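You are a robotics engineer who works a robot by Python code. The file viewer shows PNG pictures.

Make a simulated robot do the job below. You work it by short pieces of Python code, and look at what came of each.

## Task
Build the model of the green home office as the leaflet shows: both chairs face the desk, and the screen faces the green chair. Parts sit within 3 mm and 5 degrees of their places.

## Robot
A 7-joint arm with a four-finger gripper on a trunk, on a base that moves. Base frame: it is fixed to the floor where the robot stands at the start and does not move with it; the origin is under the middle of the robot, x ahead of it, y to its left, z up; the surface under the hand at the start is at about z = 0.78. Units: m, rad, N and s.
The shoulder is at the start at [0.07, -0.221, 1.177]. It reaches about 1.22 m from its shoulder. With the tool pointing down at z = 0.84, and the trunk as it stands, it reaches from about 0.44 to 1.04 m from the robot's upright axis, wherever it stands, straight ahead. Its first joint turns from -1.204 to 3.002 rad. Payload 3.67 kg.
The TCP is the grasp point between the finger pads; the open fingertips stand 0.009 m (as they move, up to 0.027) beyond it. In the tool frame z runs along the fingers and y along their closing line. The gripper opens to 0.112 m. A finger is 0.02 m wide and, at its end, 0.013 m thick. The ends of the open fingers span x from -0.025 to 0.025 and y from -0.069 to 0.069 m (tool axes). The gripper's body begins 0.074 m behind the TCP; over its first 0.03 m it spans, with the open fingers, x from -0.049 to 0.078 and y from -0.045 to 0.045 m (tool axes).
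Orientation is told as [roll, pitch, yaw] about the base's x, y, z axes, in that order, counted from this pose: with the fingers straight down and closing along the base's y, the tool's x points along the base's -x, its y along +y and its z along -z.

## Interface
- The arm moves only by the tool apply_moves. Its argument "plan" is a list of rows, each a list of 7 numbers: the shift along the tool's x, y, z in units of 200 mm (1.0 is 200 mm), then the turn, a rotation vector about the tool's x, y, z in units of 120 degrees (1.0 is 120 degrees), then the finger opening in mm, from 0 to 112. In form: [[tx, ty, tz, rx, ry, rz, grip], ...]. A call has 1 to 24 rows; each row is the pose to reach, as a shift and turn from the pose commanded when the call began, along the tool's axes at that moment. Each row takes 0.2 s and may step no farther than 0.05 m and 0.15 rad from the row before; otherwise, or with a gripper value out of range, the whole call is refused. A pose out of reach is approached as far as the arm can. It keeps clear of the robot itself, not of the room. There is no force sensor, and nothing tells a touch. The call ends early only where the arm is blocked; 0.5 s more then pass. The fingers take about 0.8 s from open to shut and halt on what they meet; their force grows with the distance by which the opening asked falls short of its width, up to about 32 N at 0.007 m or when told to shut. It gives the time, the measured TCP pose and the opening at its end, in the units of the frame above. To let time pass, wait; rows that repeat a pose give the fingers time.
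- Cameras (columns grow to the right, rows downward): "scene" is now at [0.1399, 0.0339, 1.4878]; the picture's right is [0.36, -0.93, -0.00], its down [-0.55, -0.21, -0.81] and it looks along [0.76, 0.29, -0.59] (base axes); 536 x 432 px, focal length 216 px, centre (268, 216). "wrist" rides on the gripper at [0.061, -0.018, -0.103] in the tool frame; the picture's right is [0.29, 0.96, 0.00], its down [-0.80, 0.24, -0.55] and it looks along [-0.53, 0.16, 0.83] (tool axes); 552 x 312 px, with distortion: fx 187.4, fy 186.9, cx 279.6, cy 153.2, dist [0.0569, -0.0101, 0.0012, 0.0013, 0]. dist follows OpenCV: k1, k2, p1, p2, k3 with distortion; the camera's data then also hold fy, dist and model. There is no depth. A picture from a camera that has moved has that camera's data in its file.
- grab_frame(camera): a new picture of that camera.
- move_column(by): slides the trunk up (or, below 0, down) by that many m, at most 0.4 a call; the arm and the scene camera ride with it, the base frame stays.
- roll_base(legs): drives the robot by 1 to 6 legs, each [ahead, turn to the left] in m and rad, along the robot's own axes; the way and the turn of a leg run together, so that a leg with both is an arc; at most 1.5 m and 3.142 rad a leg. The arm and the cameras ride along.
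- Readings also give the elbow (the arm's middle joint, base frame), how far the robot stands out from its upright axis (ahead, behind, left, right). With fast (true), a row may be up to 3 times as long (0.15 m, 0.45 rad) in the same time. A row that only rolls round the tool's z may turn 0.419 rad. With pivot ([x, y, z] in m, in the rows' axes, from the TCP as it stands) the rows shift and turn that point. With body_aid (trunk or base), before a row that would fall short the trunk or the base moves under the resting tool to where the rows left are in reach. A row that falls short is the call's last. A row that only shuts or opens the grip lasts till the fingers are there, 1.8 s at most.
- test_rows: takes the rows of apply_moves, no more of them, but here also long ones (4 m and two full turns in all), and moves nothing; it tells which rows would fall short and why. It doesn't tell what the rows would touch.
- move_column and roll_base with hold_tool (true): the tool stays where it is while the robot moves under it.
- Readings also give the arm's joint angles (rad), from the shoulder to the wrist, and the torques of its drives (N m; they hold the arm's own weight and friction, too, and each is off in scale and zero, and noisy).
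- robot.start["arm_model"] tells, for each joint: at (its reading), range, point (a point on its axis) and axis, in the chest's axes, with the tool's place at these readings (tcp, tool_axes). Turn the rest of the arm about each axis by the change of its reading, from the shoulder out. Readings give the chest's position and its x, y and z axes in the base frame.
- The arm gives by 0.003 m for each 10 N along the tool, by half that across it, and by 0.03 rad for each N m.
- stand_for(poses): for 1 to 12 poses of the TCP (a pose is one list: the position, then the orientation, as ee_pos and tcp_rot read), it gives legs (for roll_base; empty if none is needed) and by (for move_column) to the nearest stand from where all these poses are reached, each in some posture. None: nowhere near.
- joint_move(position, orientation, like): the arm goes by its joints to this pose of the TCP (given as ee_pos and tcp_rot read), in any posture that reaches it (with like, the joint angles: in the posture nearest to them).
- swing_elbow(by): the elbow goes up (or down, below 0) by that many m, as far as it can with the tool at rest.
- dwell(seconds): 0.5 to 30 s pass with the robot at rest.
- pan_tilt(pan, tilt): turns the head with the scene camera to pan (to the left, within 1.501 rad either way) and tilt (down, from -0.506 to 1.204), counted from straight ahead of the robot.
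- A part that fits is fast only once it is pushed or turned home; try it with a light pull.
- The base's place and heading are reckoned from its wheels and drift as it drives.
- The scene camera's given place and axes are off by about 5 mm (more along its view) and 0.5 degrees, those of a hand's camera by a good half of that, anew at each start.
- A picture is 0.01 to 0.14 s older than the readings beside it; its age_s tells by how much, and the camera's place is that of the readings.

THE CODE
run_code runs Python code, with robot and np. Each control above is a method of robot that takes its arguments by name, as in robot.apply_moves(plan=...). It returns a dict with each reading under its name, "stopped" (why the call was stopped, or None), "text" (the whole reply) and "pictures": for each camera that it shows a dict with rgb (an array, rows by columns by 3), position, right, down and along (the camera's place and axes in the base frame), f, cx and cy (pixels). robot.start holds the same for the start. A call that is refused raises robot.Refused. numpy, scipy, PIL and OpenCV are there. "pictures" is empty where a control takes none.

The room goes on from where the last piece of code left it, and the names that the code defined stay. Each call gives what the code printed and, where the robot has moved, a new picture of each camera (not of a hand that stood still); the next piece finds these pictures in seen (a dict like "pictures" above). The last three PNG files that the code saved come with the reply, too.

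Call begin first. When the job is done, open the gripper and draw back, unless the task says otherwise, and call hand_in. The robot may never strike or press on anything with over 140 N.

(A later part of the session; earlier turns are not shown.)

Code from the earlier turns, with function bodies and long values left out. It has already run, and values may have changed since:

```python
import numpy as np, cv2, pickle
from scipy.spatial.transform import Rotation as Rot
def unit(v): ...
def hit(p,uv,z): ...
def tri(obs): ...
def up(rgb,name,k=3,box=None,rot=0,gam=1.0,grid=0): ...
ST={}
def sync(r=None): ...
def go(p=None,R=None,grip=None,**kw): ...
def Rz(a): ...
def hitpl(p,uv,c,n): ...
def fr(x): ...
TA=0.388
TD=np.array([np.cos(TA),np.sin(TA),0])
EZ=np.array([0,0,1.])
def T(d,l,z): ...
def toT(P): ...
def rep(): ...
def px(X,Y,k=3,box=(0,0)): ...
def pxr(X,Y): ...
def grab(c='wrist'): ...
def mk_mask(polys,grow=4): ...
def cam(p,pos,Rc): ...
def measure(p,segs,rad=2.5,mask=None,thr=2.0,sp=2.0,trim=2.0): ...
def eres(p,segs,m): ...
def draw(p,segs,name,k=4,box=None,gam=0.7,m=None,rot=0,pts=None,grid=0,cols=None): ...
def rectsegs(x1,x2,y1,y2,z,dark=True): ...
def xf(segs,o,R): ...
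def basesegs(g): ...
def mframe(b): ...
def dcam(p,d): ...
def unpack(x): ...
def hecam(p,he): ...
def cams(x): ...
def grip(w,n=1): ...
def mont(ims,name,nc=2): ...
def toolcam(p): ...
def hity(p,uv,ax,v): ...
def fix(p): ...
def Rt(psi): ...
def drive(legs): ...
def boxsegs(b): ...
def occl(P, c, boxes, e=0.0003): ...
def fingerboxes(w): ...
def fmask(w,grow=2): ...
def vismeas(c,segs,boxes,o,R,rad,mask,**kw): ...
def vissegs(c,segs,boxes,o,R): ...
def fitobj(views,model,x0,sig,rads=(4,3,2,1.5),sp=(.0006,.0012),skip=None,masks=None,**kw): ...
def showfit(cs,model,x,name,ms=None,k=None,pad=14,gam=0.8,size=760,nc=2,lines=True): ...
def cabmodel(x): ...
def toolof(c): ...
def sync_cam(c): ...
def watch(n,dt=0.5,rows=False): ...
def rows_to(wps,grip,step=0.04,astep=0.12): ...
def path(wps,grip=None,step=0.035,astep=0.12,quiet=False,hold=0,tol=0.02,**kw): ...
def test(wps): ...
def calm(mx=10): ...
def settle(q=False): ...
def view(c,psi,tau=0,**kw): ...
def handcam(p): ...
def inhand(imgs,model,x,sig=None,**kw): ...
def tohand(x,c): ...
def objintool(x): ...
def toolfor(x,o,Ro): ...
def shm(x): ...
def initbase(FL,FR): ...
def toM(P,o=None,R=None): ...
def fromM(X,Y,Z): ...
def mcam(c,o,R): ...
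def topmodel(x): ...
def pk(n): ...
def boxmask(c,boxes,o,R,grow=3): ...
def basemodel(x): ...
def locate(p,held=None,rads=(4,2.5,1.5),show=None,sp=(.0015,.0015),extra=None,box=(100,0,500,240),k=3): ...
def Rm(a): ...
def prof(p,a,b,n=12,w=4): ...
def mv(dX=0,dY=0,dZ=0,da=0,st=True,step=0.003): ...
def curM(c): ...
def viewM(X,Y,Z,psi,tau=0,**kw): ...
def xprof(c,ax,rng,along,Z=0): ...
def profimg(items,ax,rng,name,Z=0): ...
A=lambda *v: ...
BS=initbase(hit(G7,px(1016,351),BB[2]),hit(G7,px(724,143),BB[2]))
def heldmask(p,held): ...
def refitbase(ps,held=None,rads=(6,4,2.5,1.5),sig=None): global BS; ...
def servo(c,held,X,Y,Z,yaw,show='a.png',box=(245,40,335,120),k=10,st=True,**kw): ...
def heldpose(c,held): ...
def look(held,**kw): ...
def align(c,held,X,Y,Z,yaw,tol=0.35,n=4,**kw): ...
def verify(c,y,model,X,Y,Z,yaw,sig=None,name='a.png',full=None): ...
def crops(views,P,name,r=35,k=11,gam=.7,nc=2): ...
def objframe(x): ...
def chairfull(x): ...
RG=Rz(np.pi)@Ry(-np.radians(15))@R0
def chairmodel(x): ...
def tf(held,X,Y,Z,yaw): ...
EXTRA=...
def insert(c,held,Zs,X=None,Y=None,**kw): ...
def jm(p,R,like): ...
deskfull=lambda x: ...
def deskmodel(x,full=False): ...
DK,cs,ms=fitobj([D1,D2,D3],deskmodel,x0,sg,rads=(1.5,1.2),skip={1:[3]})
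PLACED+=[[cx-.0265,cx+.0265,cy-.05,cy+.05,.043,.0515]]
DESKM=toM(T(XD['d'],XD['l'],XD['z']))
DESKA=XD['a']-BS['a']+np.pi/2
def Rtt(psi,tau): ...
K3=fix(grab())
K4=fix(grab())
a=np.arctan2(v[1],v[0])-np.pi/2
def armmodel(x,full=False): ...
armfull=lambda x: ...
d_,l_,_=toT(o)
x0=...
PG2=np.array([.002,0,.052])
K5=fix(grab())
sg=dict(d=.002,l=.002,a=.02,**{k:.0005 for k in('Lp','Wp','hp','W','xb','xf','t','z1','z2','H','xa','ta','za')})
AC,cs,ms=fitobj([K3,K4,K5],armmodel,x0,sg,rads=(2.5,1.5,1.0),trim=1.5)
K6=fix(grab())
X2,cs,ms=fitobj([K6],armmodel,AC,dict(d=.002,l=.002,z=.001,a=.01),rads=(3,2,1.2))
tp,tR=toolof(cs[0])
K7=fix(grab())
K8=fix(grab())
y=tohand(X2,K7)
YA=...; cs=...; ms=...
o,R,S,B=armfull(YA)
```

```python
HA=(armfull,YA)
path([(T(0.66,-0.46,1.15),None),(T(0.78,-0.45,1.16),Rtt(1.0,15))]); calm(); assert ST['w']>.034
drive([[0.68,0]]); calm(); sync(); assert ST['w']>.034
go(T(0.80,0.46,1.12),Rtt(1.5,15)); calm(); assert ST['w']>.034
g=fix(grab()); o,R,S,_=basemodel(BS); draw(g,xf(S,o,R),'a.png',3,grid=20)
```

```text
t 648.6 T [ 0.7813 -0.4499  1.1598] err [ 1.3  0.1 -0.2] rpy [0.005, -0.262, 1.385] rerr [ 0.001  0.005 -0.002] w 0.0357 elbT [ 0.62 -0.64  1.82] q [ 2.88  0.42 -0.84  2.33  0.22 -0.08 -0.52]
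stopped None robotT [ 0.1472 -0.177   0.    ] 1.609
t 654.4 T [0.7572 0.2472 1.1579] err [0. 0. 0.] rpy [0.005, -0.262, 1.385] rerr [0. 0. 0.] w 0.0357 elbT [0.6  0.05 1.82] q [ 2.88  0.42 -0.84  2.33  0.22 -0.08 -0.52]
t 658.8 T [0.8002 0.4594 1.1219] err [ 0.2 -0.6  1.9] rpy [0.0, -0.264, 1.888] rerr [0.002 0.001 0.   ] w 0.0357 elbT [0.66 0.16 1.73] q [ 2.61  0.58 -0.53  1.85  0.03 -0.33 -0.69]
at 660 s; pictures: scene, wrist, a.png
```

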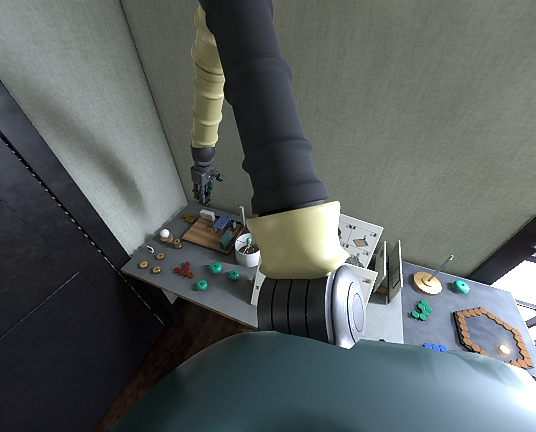

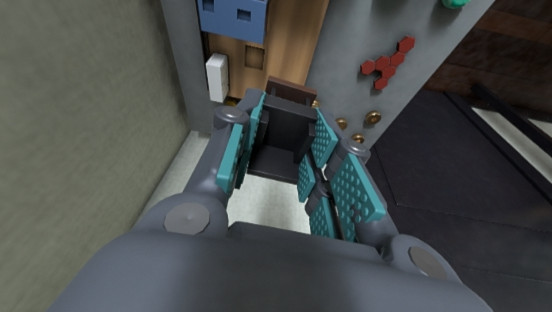

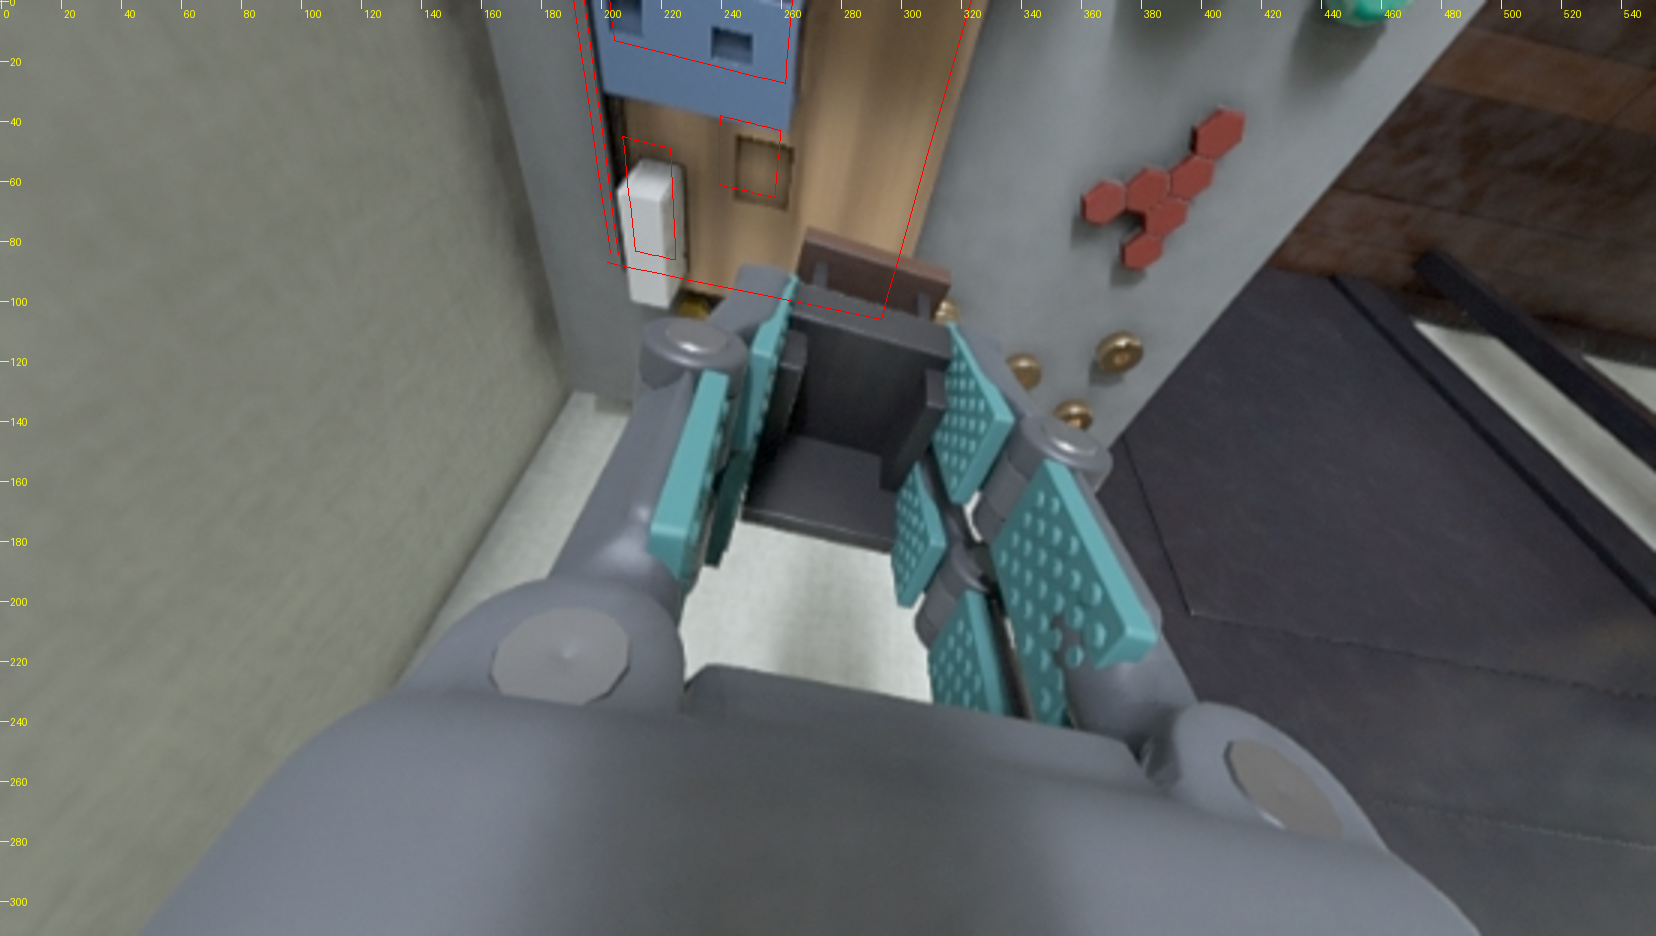

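```python
def shiftbase(g,uv,XYZ):
    d=toT(hit(g,uv,BS['z']+XYZ[2])-fromM(*XYZ)); BS['d']+=d[0]; BS['l']+=d[1]; print('shift',d)
shiftbase(g,px(794,146),(.1221,.096,0))
EXTRA0=list(EXTRA)
def desksegs():
    o,R,S,B=deskfull(dict(DK,d=0,l=0,z=0,a=-TA,rx=0,ry=0)); return xf(S[:12],DESKM,Rz(DESKA))
EXTRA=EXTRA0+desksegs()
PLACED[-1]=[DESKM[0]-.026,DESKM[0]+.026,DESKM[1]-.049,DESKM[1]+.049,.043,.051]
cs,ms=refitbase([g],HA,rads=(3,2,1.5))
cx,cy=pk('blck')
go(*tf(HA,.14,.03,.075,0)); calm(); g2=fix(grab())
go(*tf(HA,.09,.08,.035,0)); calm(); g3=fix(grab())
cs,ms=refitbase([g2,g3],HA,rads=(4,2.5,1.5),sig=dict(d=.003,l=.003,z=.0005,a=.01))
o,R,S,B=basemodel(BS); mont([draw(c,vissegs(c,S,B,o,R),None,3,(30,0,552,180),m=m) for c,m in zip(cs,ms)],'a.png',1)
```

```text
shift [-0.0096  0.0069  0.    ]
d=741.9(0.9) l=640.7(0.8) z=804.1(0.6) a=39.6(2.4)
n [261] med [0.17] dcam max 0.8
t 662.6 T [0.7785 0.5022 0.9308] err [0.4 1.4 0.1] rpy [-0.001, -0.252, 1.994] rerr [-0.    -0.001 -0.005] w 0.0357 elbT [0.7  0.24 1.58] q [ 2.21  0.72 -0.26  1.68 -0.02 -0.18 -0.74]
t 666.5 T [0.8256 0.5531 0.8896] err [-0.4  0.4 -1.1] rpy [0.001, -0.252, 1.994] rerr [-0.001  0.    -0.004] w 0.0357 elbT [0.72 0.26 1.51] q [ 2.04  0.76 -0.15  1.44  0.   -0.29 -0.77]
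d=742.0(0.5) l=641.7(0.5) z=803.9(0.3) a=34.7(1.2)
n [308, 272] med [0.11, 0.1] dcam max 2.5
at 668 s; pictures: scene, wrist, a.png
```

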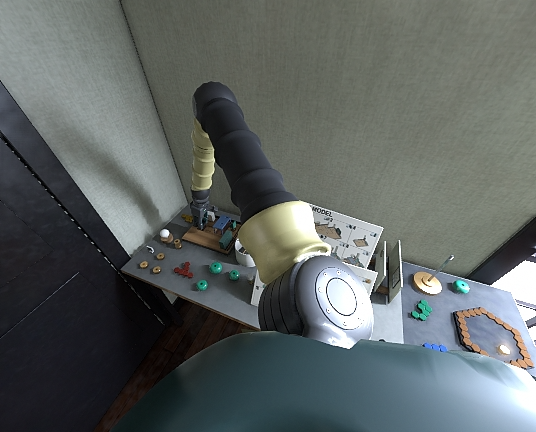

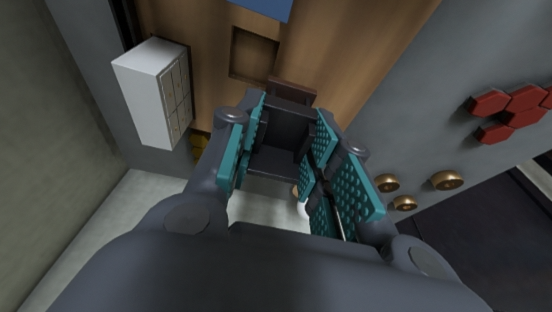

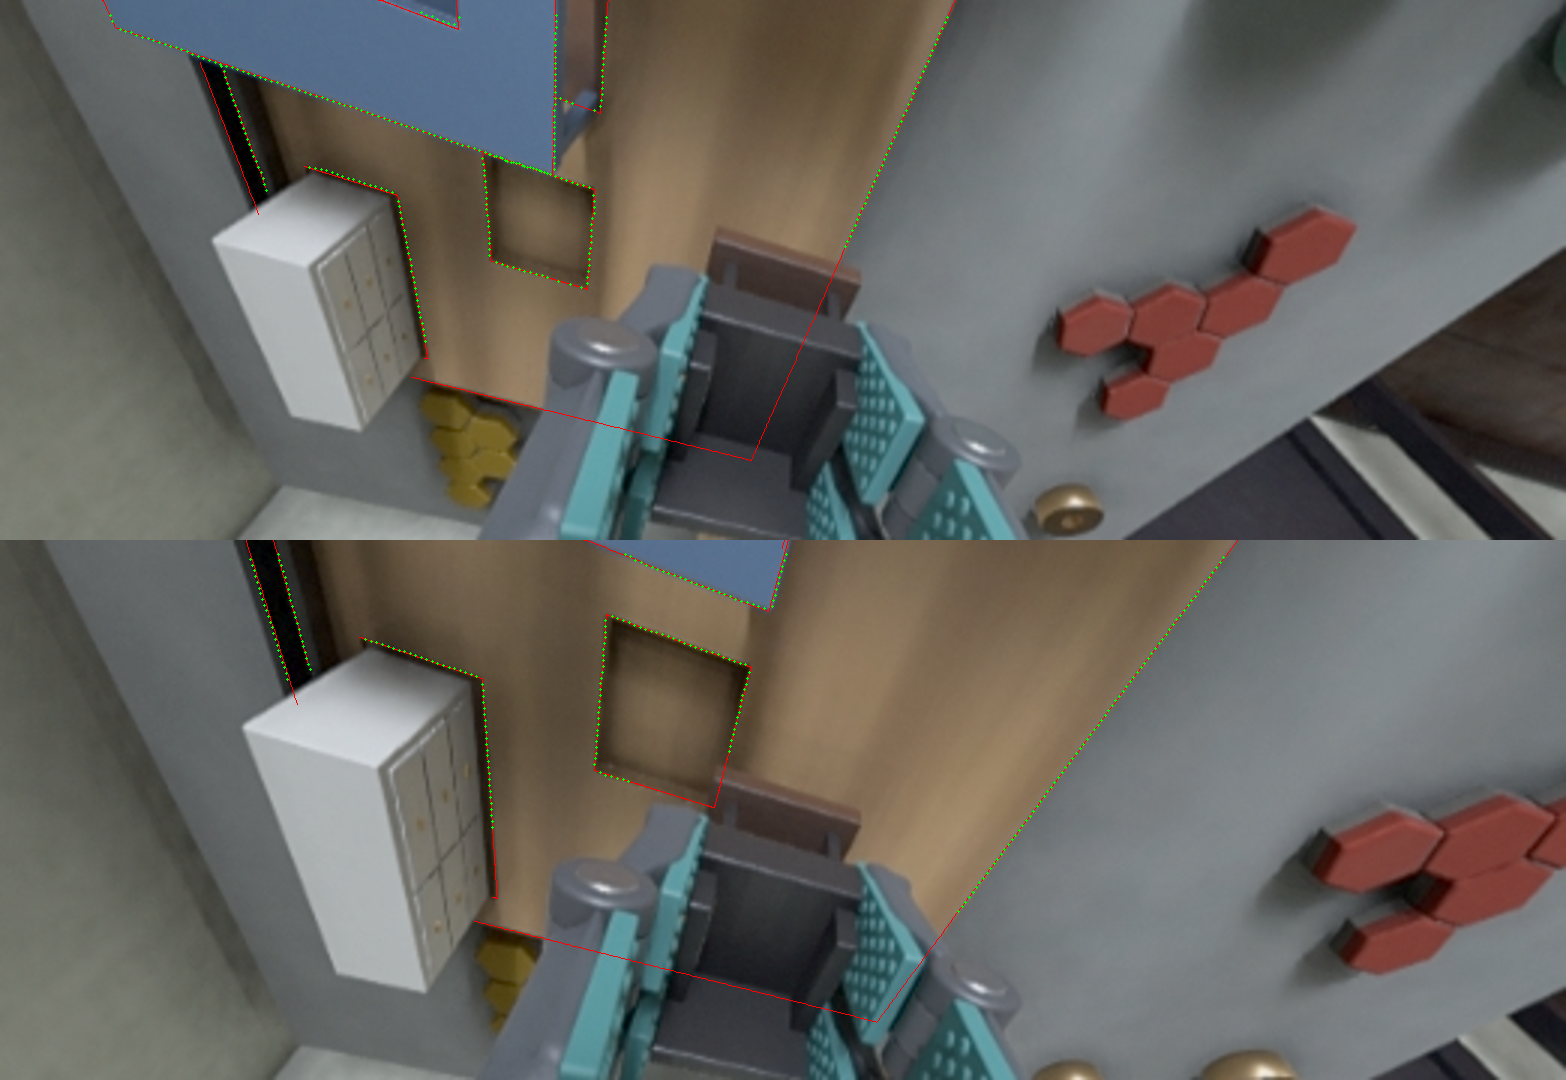

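```python
bx=dict(box=(100,0,500,160),k=4)
c=servo(cs[1],HA,cx,cy-.001,0.014,0,**dict(bx,show='b.png'))
c=servo(c,HA,cx,cy,0.003,0,**bx)
c=align(c,HA,cx,cy,0.002,0,tol=0.35,n=4,**bx)
```

```text
resync mm [-0.6  0.9 -0.4] [ 0.0001  0.0017 -0.0032]
t 673.6 T [0.8616 0.5446 0.8707] err [1.1 0.8 1.3] rpy [0.001, -0.252, 1.994] rerr [-0.001  0.     0.001] w 0.0357 elbT [0.74 0.25 1.49] q [ 1.99  0.82 -0.12  1.37 -0.02 -0.32 -0.81]

n [394] med [0.1] dcam max 2.4
held part in model: mm [ 99.72 115.65  14.33] ypr [-0.002   0.0004 -0.0033]
resync mm [1.3 1.  0.3] [-0.0009  0.0032 -0.002 ]
t 676.7 T [0.861  0.5435 0.8598] err [-0.4 -0.3  1.4] rpy [0.001, -0.252, 1.994] rerr [-0.001  0.     0.001] w 0.0357 elbT [0.74 0.25 1.47] q [ 1.97  0.82 -0.1   1.36 -0.02 -0.31 -0.81]

n [404] med [0.09] dcam max 2.3
held part in model: mm [101.28 114.67   3.26] ypr [-0.0018  0.0013 -0.0034]
t 678.8 T [0.8615 0.5428 0.8584] err [-0.8 -1.6  1.2] rpy [0.001, -0.252, 1.994] rerr [-0.001  0.     0.001] w 0.0357 elbT [0.74 0.25 1.47] q [ 1.96  0.82 -0.1   1.36 -0.02 -0.31 -0.81]

n [403] med [0.11] dcam max 2.2
held part in model: mm [100.97 115.46   2.17] ypr [-0.0019  0.0013 -0.0033]
aligned
at 679 s; pictures: scene, wrist, b.png, a.png
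```

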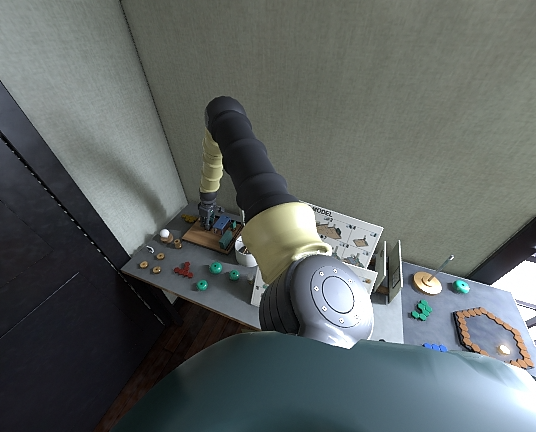

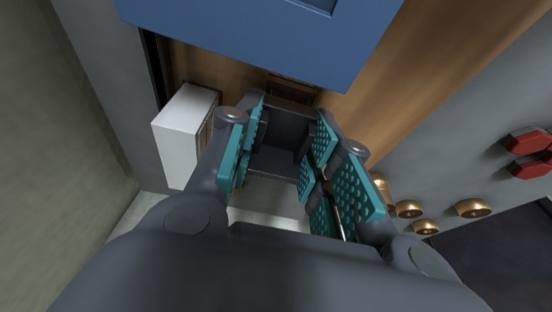

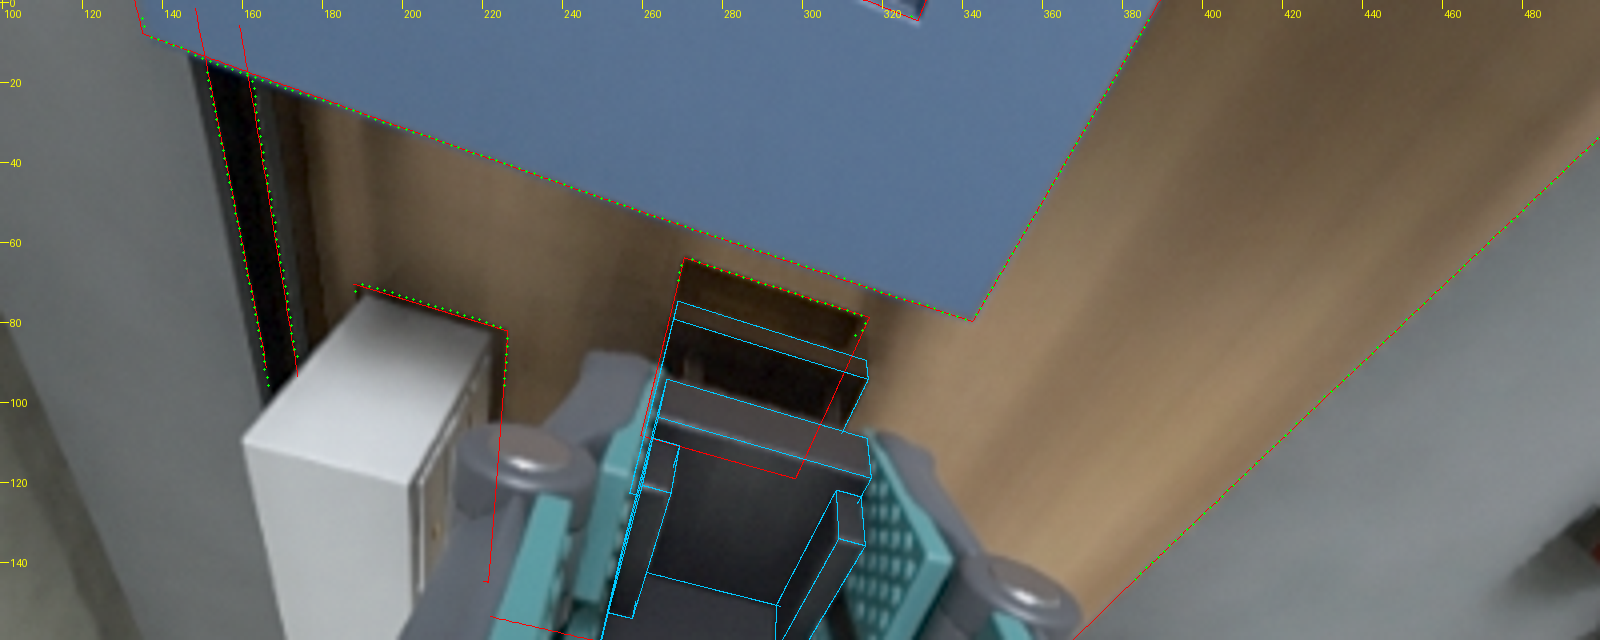

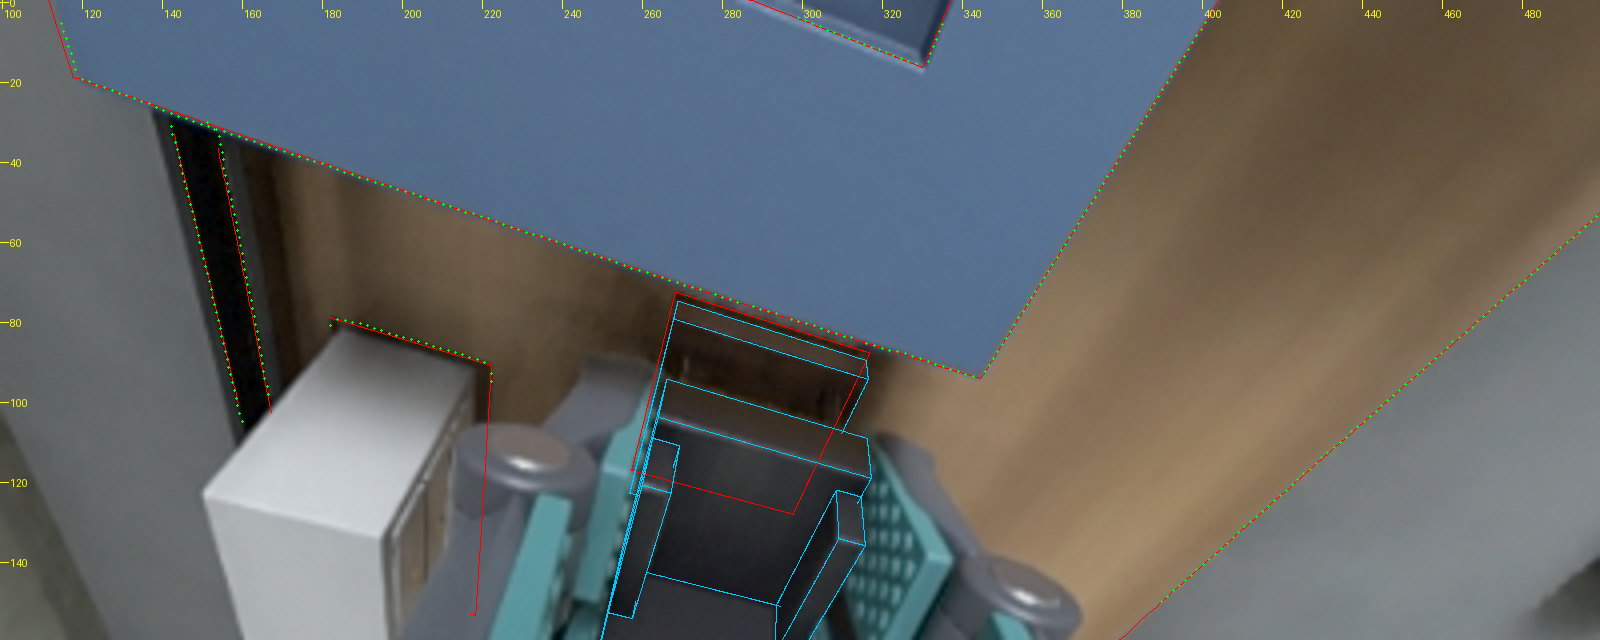

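```python
c=insert(c,HA,(-2.5,-6,-9.5),**bx)
```

```text
t 681.5 T [0.8611 0.5432 0.8537] err [-1.2 -1.2  1.2] rpy [0.001, -0.252, 1.994] rerr [-0.001  0.     0.001] w 0.0357 elbT [0.74 0.25 1.47] q [ 1.95  0.83 -0.09  1.35 -0.02 -0.31 -0.82]
   torques [38.64, -17.22, 4.7, -9.98, 0.27, 0.45, -0.05]

n [390] med [0.12] dcam max 2.3
held part in model: mm [100.64 115.85  -3.48] ypr [-0.002   0.0013 -0.0031]
t 683.8 T [0.8621 0.5424 0.8506] err [-0.2 -2.1  0.6] rpy [0.001, -0.252, 1.994] rerr [-0.001  0.     0.001] w 0.0357 elbT [0.74 0.25 1.47] q [ 1.94  0.83 -0.09  1.35 -0.02 -0.31 -0.82]
   torques [38.34, -17.28, 3.1, -10.18, 0.27, 0.58, 0.04]

n [389] med [0.13] dcam max 2.4
held part in model: mm [100.68 115.61  -5.17] ypr [-0.002   0.0005 -0.003 ]
t 686.3 T [0.8606 0.5424 0.8492] err [-1.7 -2.   3.6] rpy [-0.002, -0.255, 1.998] rerr [ 0.003 -0.001  0.004] w 0.0357 elbT [0.74 0.25 1.47] q [ 1.94  0.83 -0.08  1.34 -0.02 -0.3  -0.82]
   torques [35.02, -15.48, 3.7, -8.35, 0.3, 0.4, 0.11]

n [396] med [0.12] dcam max 2.7
held part in model: mm [100.57 115.66  -7.58] ypr [-0.0018  0.0031 -0.0003]
resisted
at 686 s; pictures: scene, wrist, a.png
```

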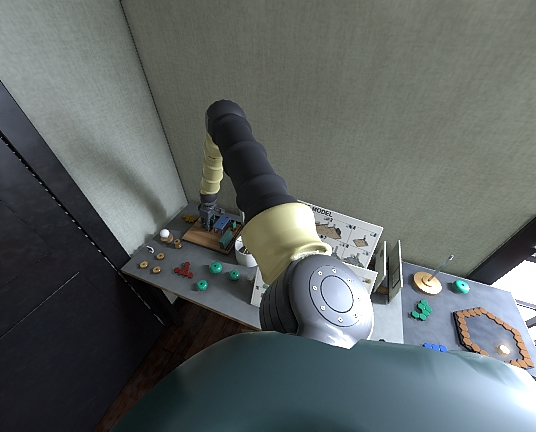

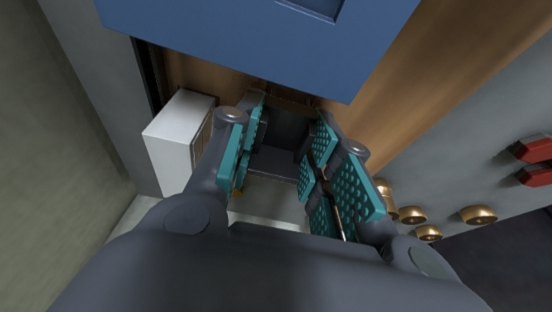

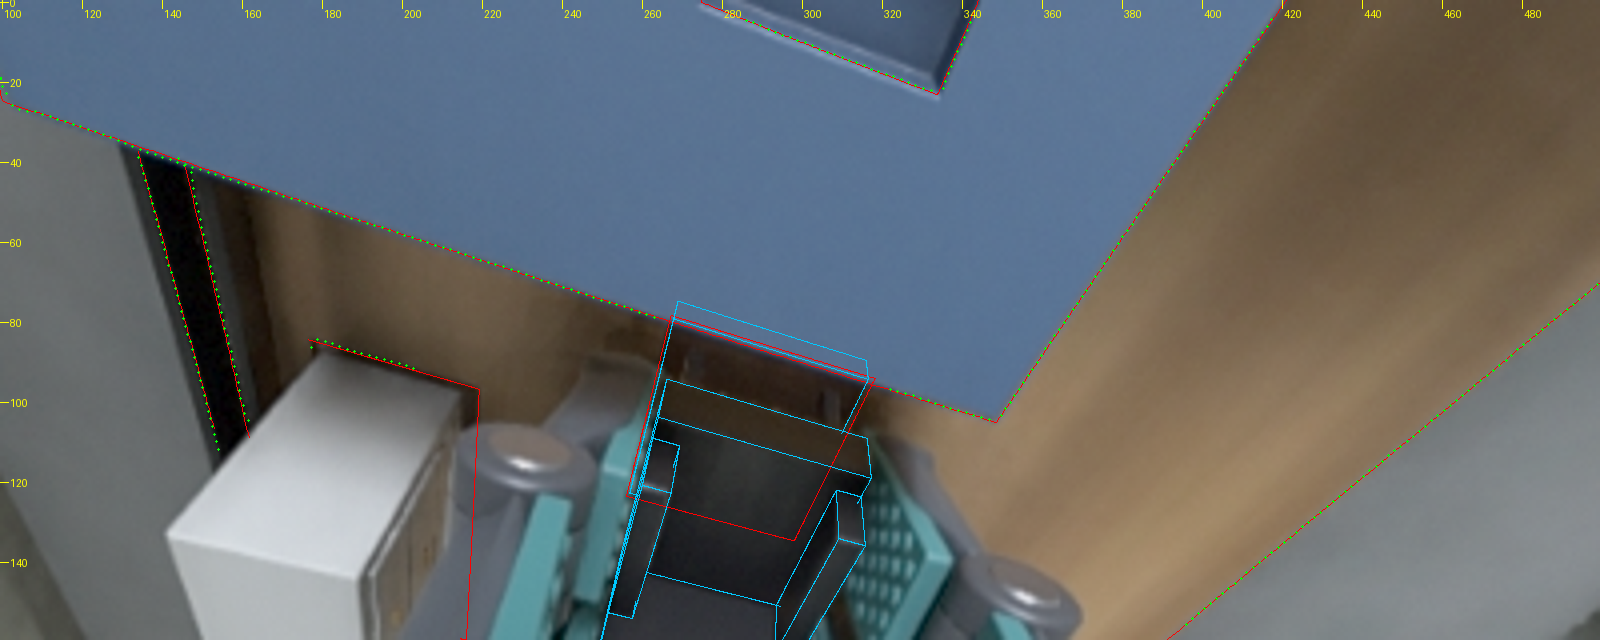

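```python
mv(0,0,1.3)
grip(42); calm()
go(ST['cp']+Rm(0)@[.01,0,0.065],step=0.01); grip(70); calm()
PLACED+=[[cx-.02,cx+.02,cy-.018,cy+.018,0,.042],[cx-.02,cx-.013,cy-.018,cy+.018,0,.056]]
Q6=fix(grab()); c6=locate(Q6)
go(fromM(.13,.06,.12),Rt(0.8),grip=90,quiet=True)
go(fromM(.165,.125,.088),Rtt(BS['a'],8)); calm(); Q7=fix(grab()); c7=locate(Q7)
verify([c6,c7],AC,armmodel,cx,cy,-.0076,0,sig=dict(d=.001,l=.001,z=.001,a=.01),full=armfull)
draw(c7,vissegs(c7,basemodel(BS)[2],PLACED,*basemodel(BS)[:2]),'b.png',6,(220,60,350,220),grid=10)
```

```text
t 688.4 T [0.8604 0.5423 0.8493] err [-1.9 -2.1  2.4] rpy [-0.002, -0.254, 1.998] rerr [ 0.002 -0.002  0.004] w 0.0357 elbT [0.74 0.25 1.47] q [ 1.94  0.83 -0.08  1.34 -0.02 -0.3  -0.82]
grip 42 -> 0.0423 None
t 693.6 T [0.8631 0.5344 0.9141] err [ 0.5 -0.1  2.2] rpy [0.0, -0.253, 1.995] rerr [ 0.    -0.     0.002] w 0.0423 elbT [0.74 0.24 1.52] q [ 2.11  0.81 -0.2   1.44 -0.04 -0.32 -0.79]
grip 70 -> 0.0706 None

n [369] med [0.14] dcam max 2.7
t 701.2 T [0.8725 0.4805 0.8916] err [-0.1 -0.6 -0.3] rpy [-0.003, -0.142, 0.424] rerr [-0.002 -0.003  0.001] w 0.0908 elbT [0.58 0.36 1.5 ] q [ 1.92  0.42 -0.55  1.47  0.66 -0.44  0.41]

n [525] med [0.11] dcam max 1.5
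d=860.8(0.1) l=544.8(0.1) z=796.0(0.2) a=-1536.7(4.0)
n [171, 147] med [0.25, 0.17] dcam max 0.0
in model [101.  115.4  -7.8] want [100.7 115.5  -7.6] dyaw -0.0006 0 0
at 703 s; pictures: scene, wrist, a.png, b.png
```

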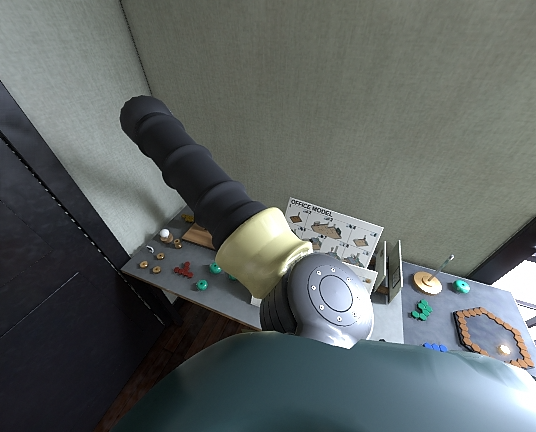

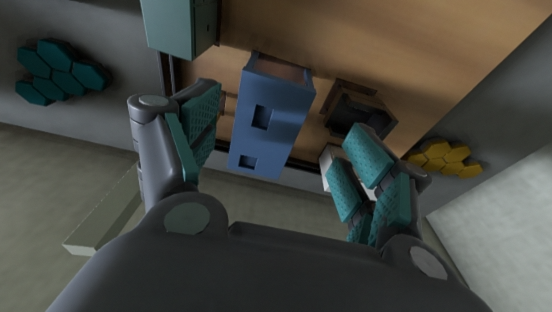

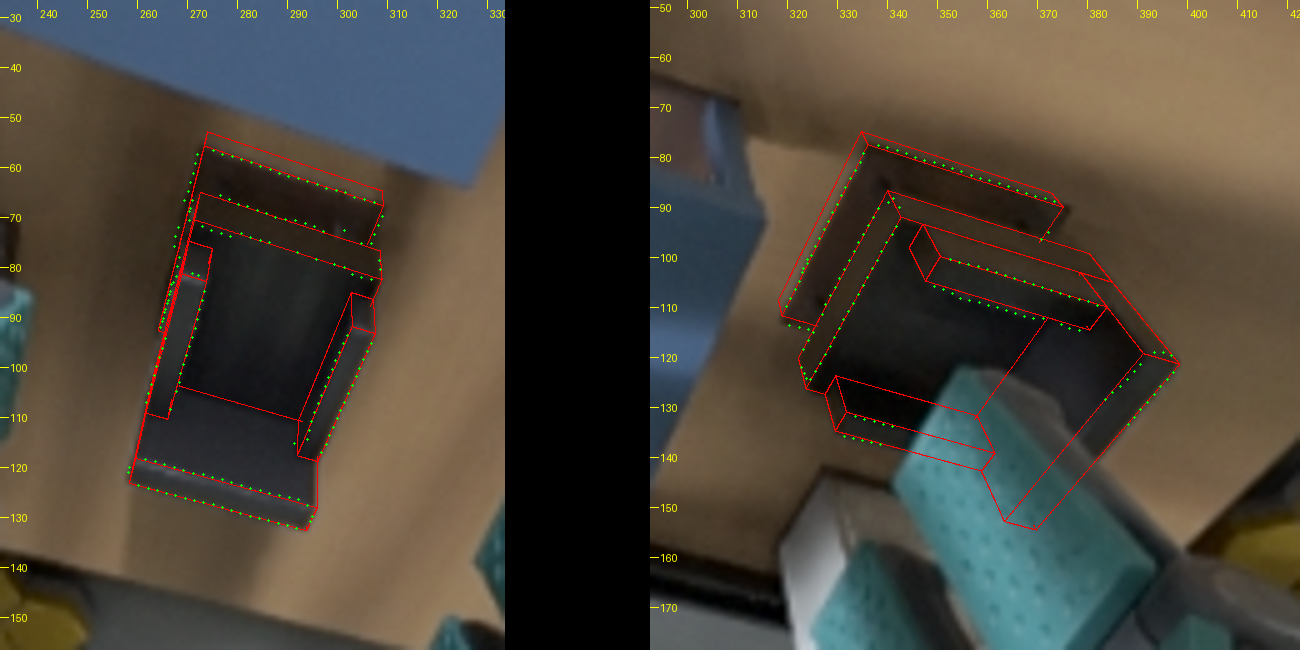

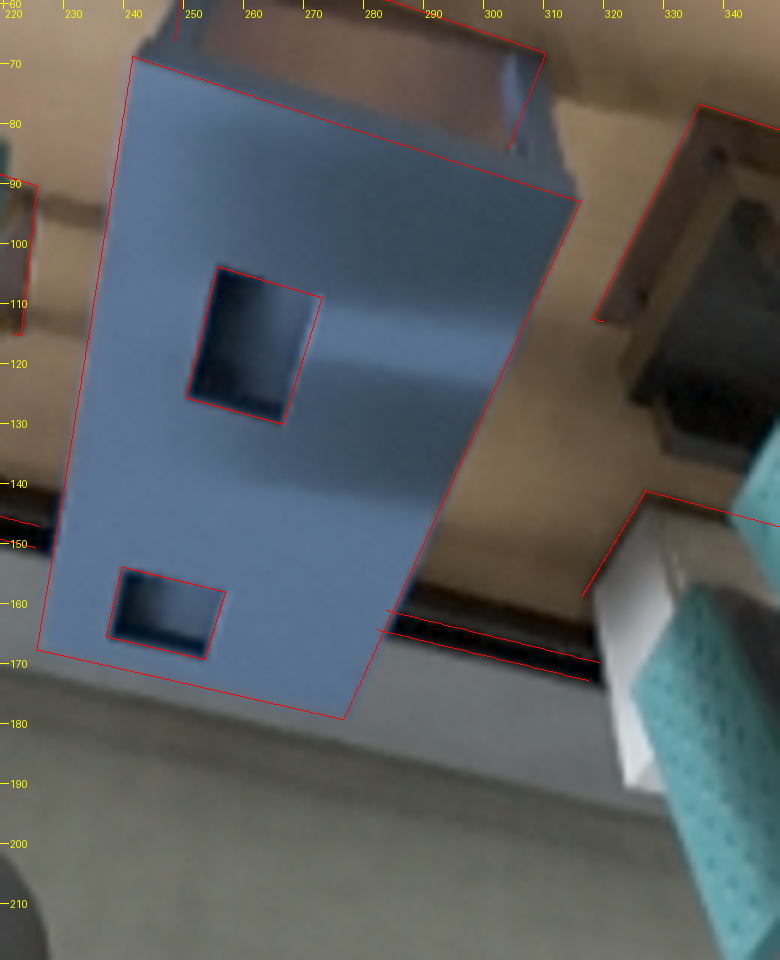

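```python
path([(fromM(.15,.05,.15),Rt(0)),(T(0.62,0.36,0.97),Rt(-0.5)),(T(0.61,0.25,0.89),Rtt(-0.55,15))],grip=70,step=0.025); calm(); N1=fix(grab())
path([(T(0.645,0.255,0.895),Rtt(-1.5,20))],step=0.02); calm(); N2=fix(grab())
PL=T(0.662,0.187,0.81)
crops([N1,N2],PL,'a.png',r=42,k=10,gam=.6)
up(N2,'b.png',2.5,gam=.7,grid=20)
```

```text
t 710.6 T [0.6102 0.2478 0.8895] err [ 0.2 -2.2 -0.5] rpy [0.002, -0.265, -0.157] rerr [ 0.001 -0.003  0.006] w 0.0703 elbT [0.58 0.33 1.58] q [ 2.1   0.42 -0.26  2.24  0.98  0.29  0.7 ]
t 715.3 T [0.6458 0.2543 0.8948] err [ 0.8 -0.7 -0.2] rpy [0.007, -0.349, -1.108] rerr [ 0.003 -0.006  0.006] w 0.0703 elbT [0.35 0.41 1.48] q [ 1.84 -0.04 -0.68  2.07  1.2  -0.59  1.57]
at 717 s; pictures: scene, wrist, a.png, b.png
```

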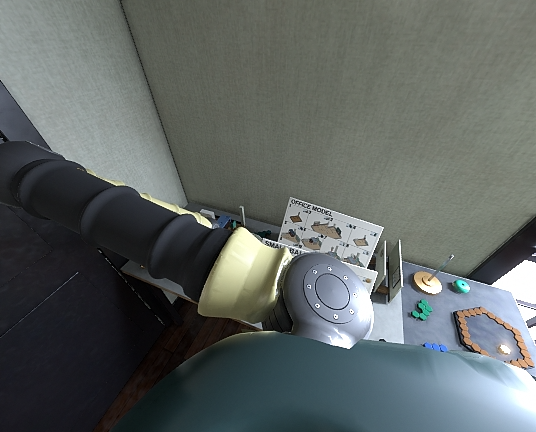

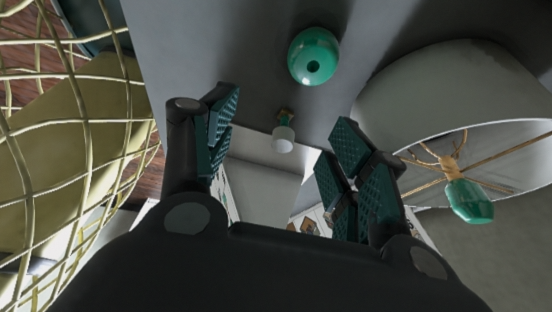

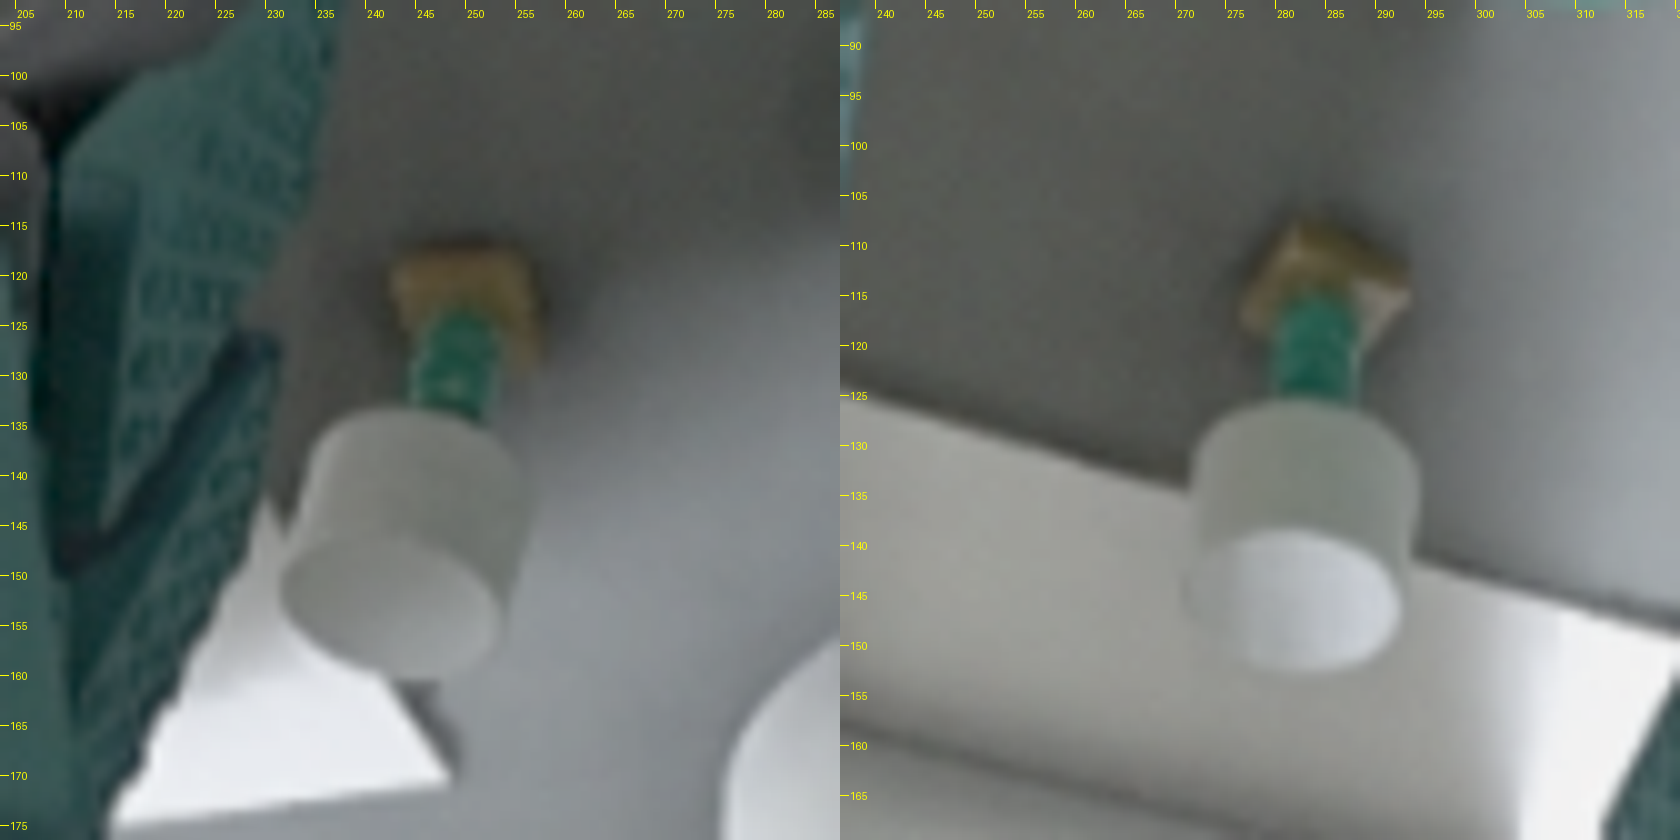

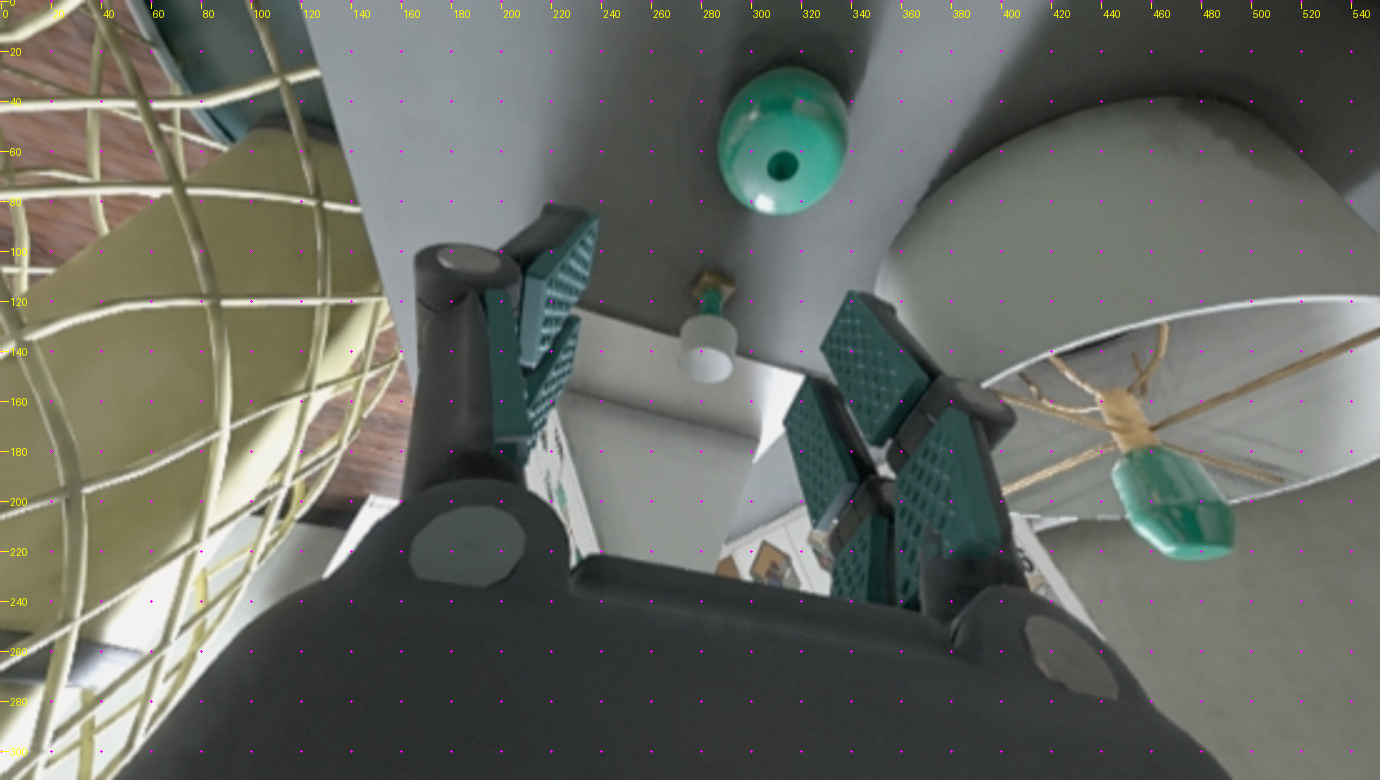

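```python
print(toT(hit(N2,[(281.7,110),(293.5,114.7),(276.7,117)],.7845)));print(toT(hit(N1,[(242.7,120.7),(255.5,119.7),(257.7,128.5)],.7845)))
top,e=tri([(N1,(242.5,153.2)),(N2,(281.5,145.5))]); print(toT(top),e)
print('leaflet foot edge',toT(hit(N2,[px(580,312,2.5),px(800,372,2.5)],.782)))
def circ(r,z,n=16,a0=0,a1=2*np.pi): 
    t=np.linspace(a0,a1,n+1); rr=r*(1+ (t[1]-t[0])**2/12); P=np.c_[rr*np.cos(t),rr*np.sin(t),0*t+z]; return [(P[i],P[i+1],0) for i in range(n)]
def lampmodel(x,full=False):
    o,R=objframe(x); s=x['S']/2; r=x['r2']*.7
    B=[[-s,s,-s,s,0,x['hb']],[-.003,.003,-.003,.003,0,x['z1']],[-r,r,-r,r,x['z1'],x['H']]]
    S=boxsegs(B[0])+circ(x['r1'],x['H'],12)+circ(x['r2'],x['z1'],12)
    if full: B[2]=[-x['r2'],x['r2'],-x['r2'],x['r2'],x['z1'],x['H']]
    return o,R,S,B
lampfull=lambda x: lampmodel(x,True)
d_,l_,H_=toT(top)
x0=dict(d=d_,l=l_,z=.779,a=1.85,rx=0,ry=0,S=.015,hb=.0055,r1=.0105,r2=.012,z1=H_-.779-.022,H=H_-.779)
showfit([N1,N2],lampmodel,x0,'a.png',pad=8,gam=.6)
```

```text
[[0.6594 0.1938 0.7845]
 [0.676  0.1929 0.7845]
 [0.6575 0.1801 0.7845]]
[[0.6572 0.1779 0.7845]
 [0.6591 0.1948 0.7845]
 [0.6735 0.1925 0.7845]]
[0.6672 0.184  0.8328] [array([ 0.1, -0.1]), array([0. , 0.1])]
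leaflet foot edge [[0.6035 0.1374 0.782 ]
 [0.7411 0.145  0.782 ]]
at 717 s; pictures: a.png
```

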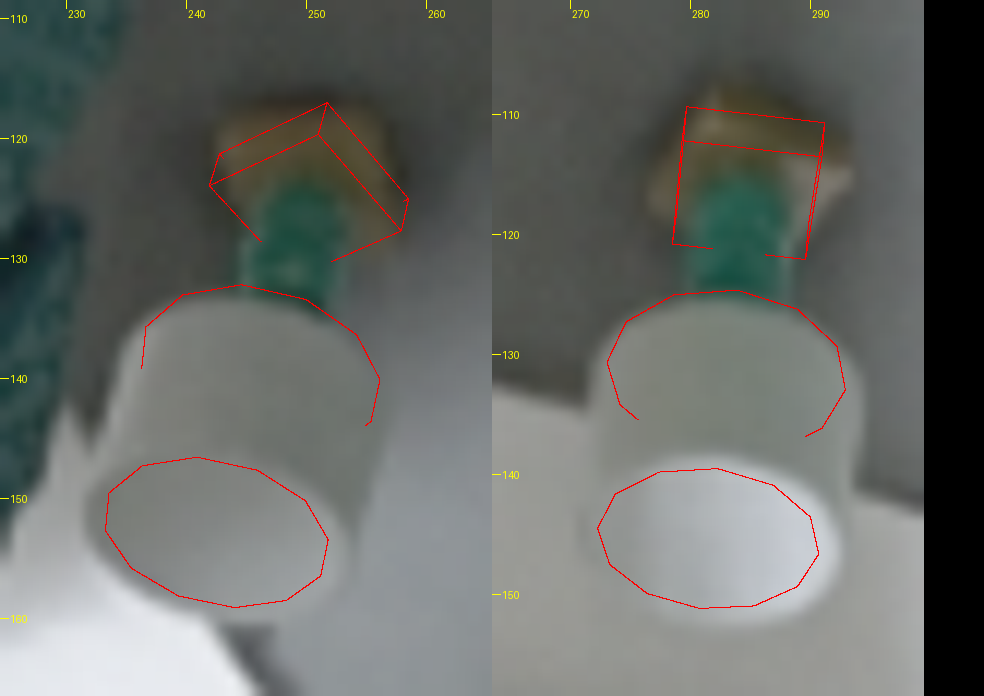

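```python
def lampmodel(x,full=False):
    o,R=objframe(x); s=x['S']/2; r=x['r2']*.7
    B=[[-s,s,-s,s,0,x['hb']],[-.0045,.0045,-.0045,.0045,x['hb'],x['z1']],[-r,r,-r,r,x['z1'],x['H']]]
    S=boxsegs(B[0])+circ(x['r1'],x['H'],14)+circ(x['r2'],x['z1'],8,-1.5+x.get('ph',0),1.2+x.get('ph',0))
    if full: B[2]=[-x['r2'],x['r2'],-x['r2'],x['r2'],x['z1'],x['H']]
    return o,R,S,B
x0.update(a=1.46,r1=.0122,r2=.0137,z1=x0['H']-.019,ph=0.5)
LM,cs,ms=fitobj([N1,N2],lampmodel,x0,dict(d=.001,l=.001,a=.03,S=.0005,hb=.001,r1=.001,r2=.001,z1=.002,H=.001),rads=(1.5,1.0,1.0),trim=0.7,sp=(.0006,.0012),thr=1.5)
showfit(cs,lampmodel,LM,'a.png',ms,pad=8,gam=.6,k=16)
```

```text
d=667.1(0.5) l=184.3(0.5) a=1454.8(22.4) S=15.8(0.3) hb=4.6(0.6) r1=12.4(0.2) r2=13.9(0.3) z1=35.8(0.6) H=54.7(0.4)
n [49, 69] med [0.13, 0.14] dcam max 0.4
at 717 s; pictures: a.png
```

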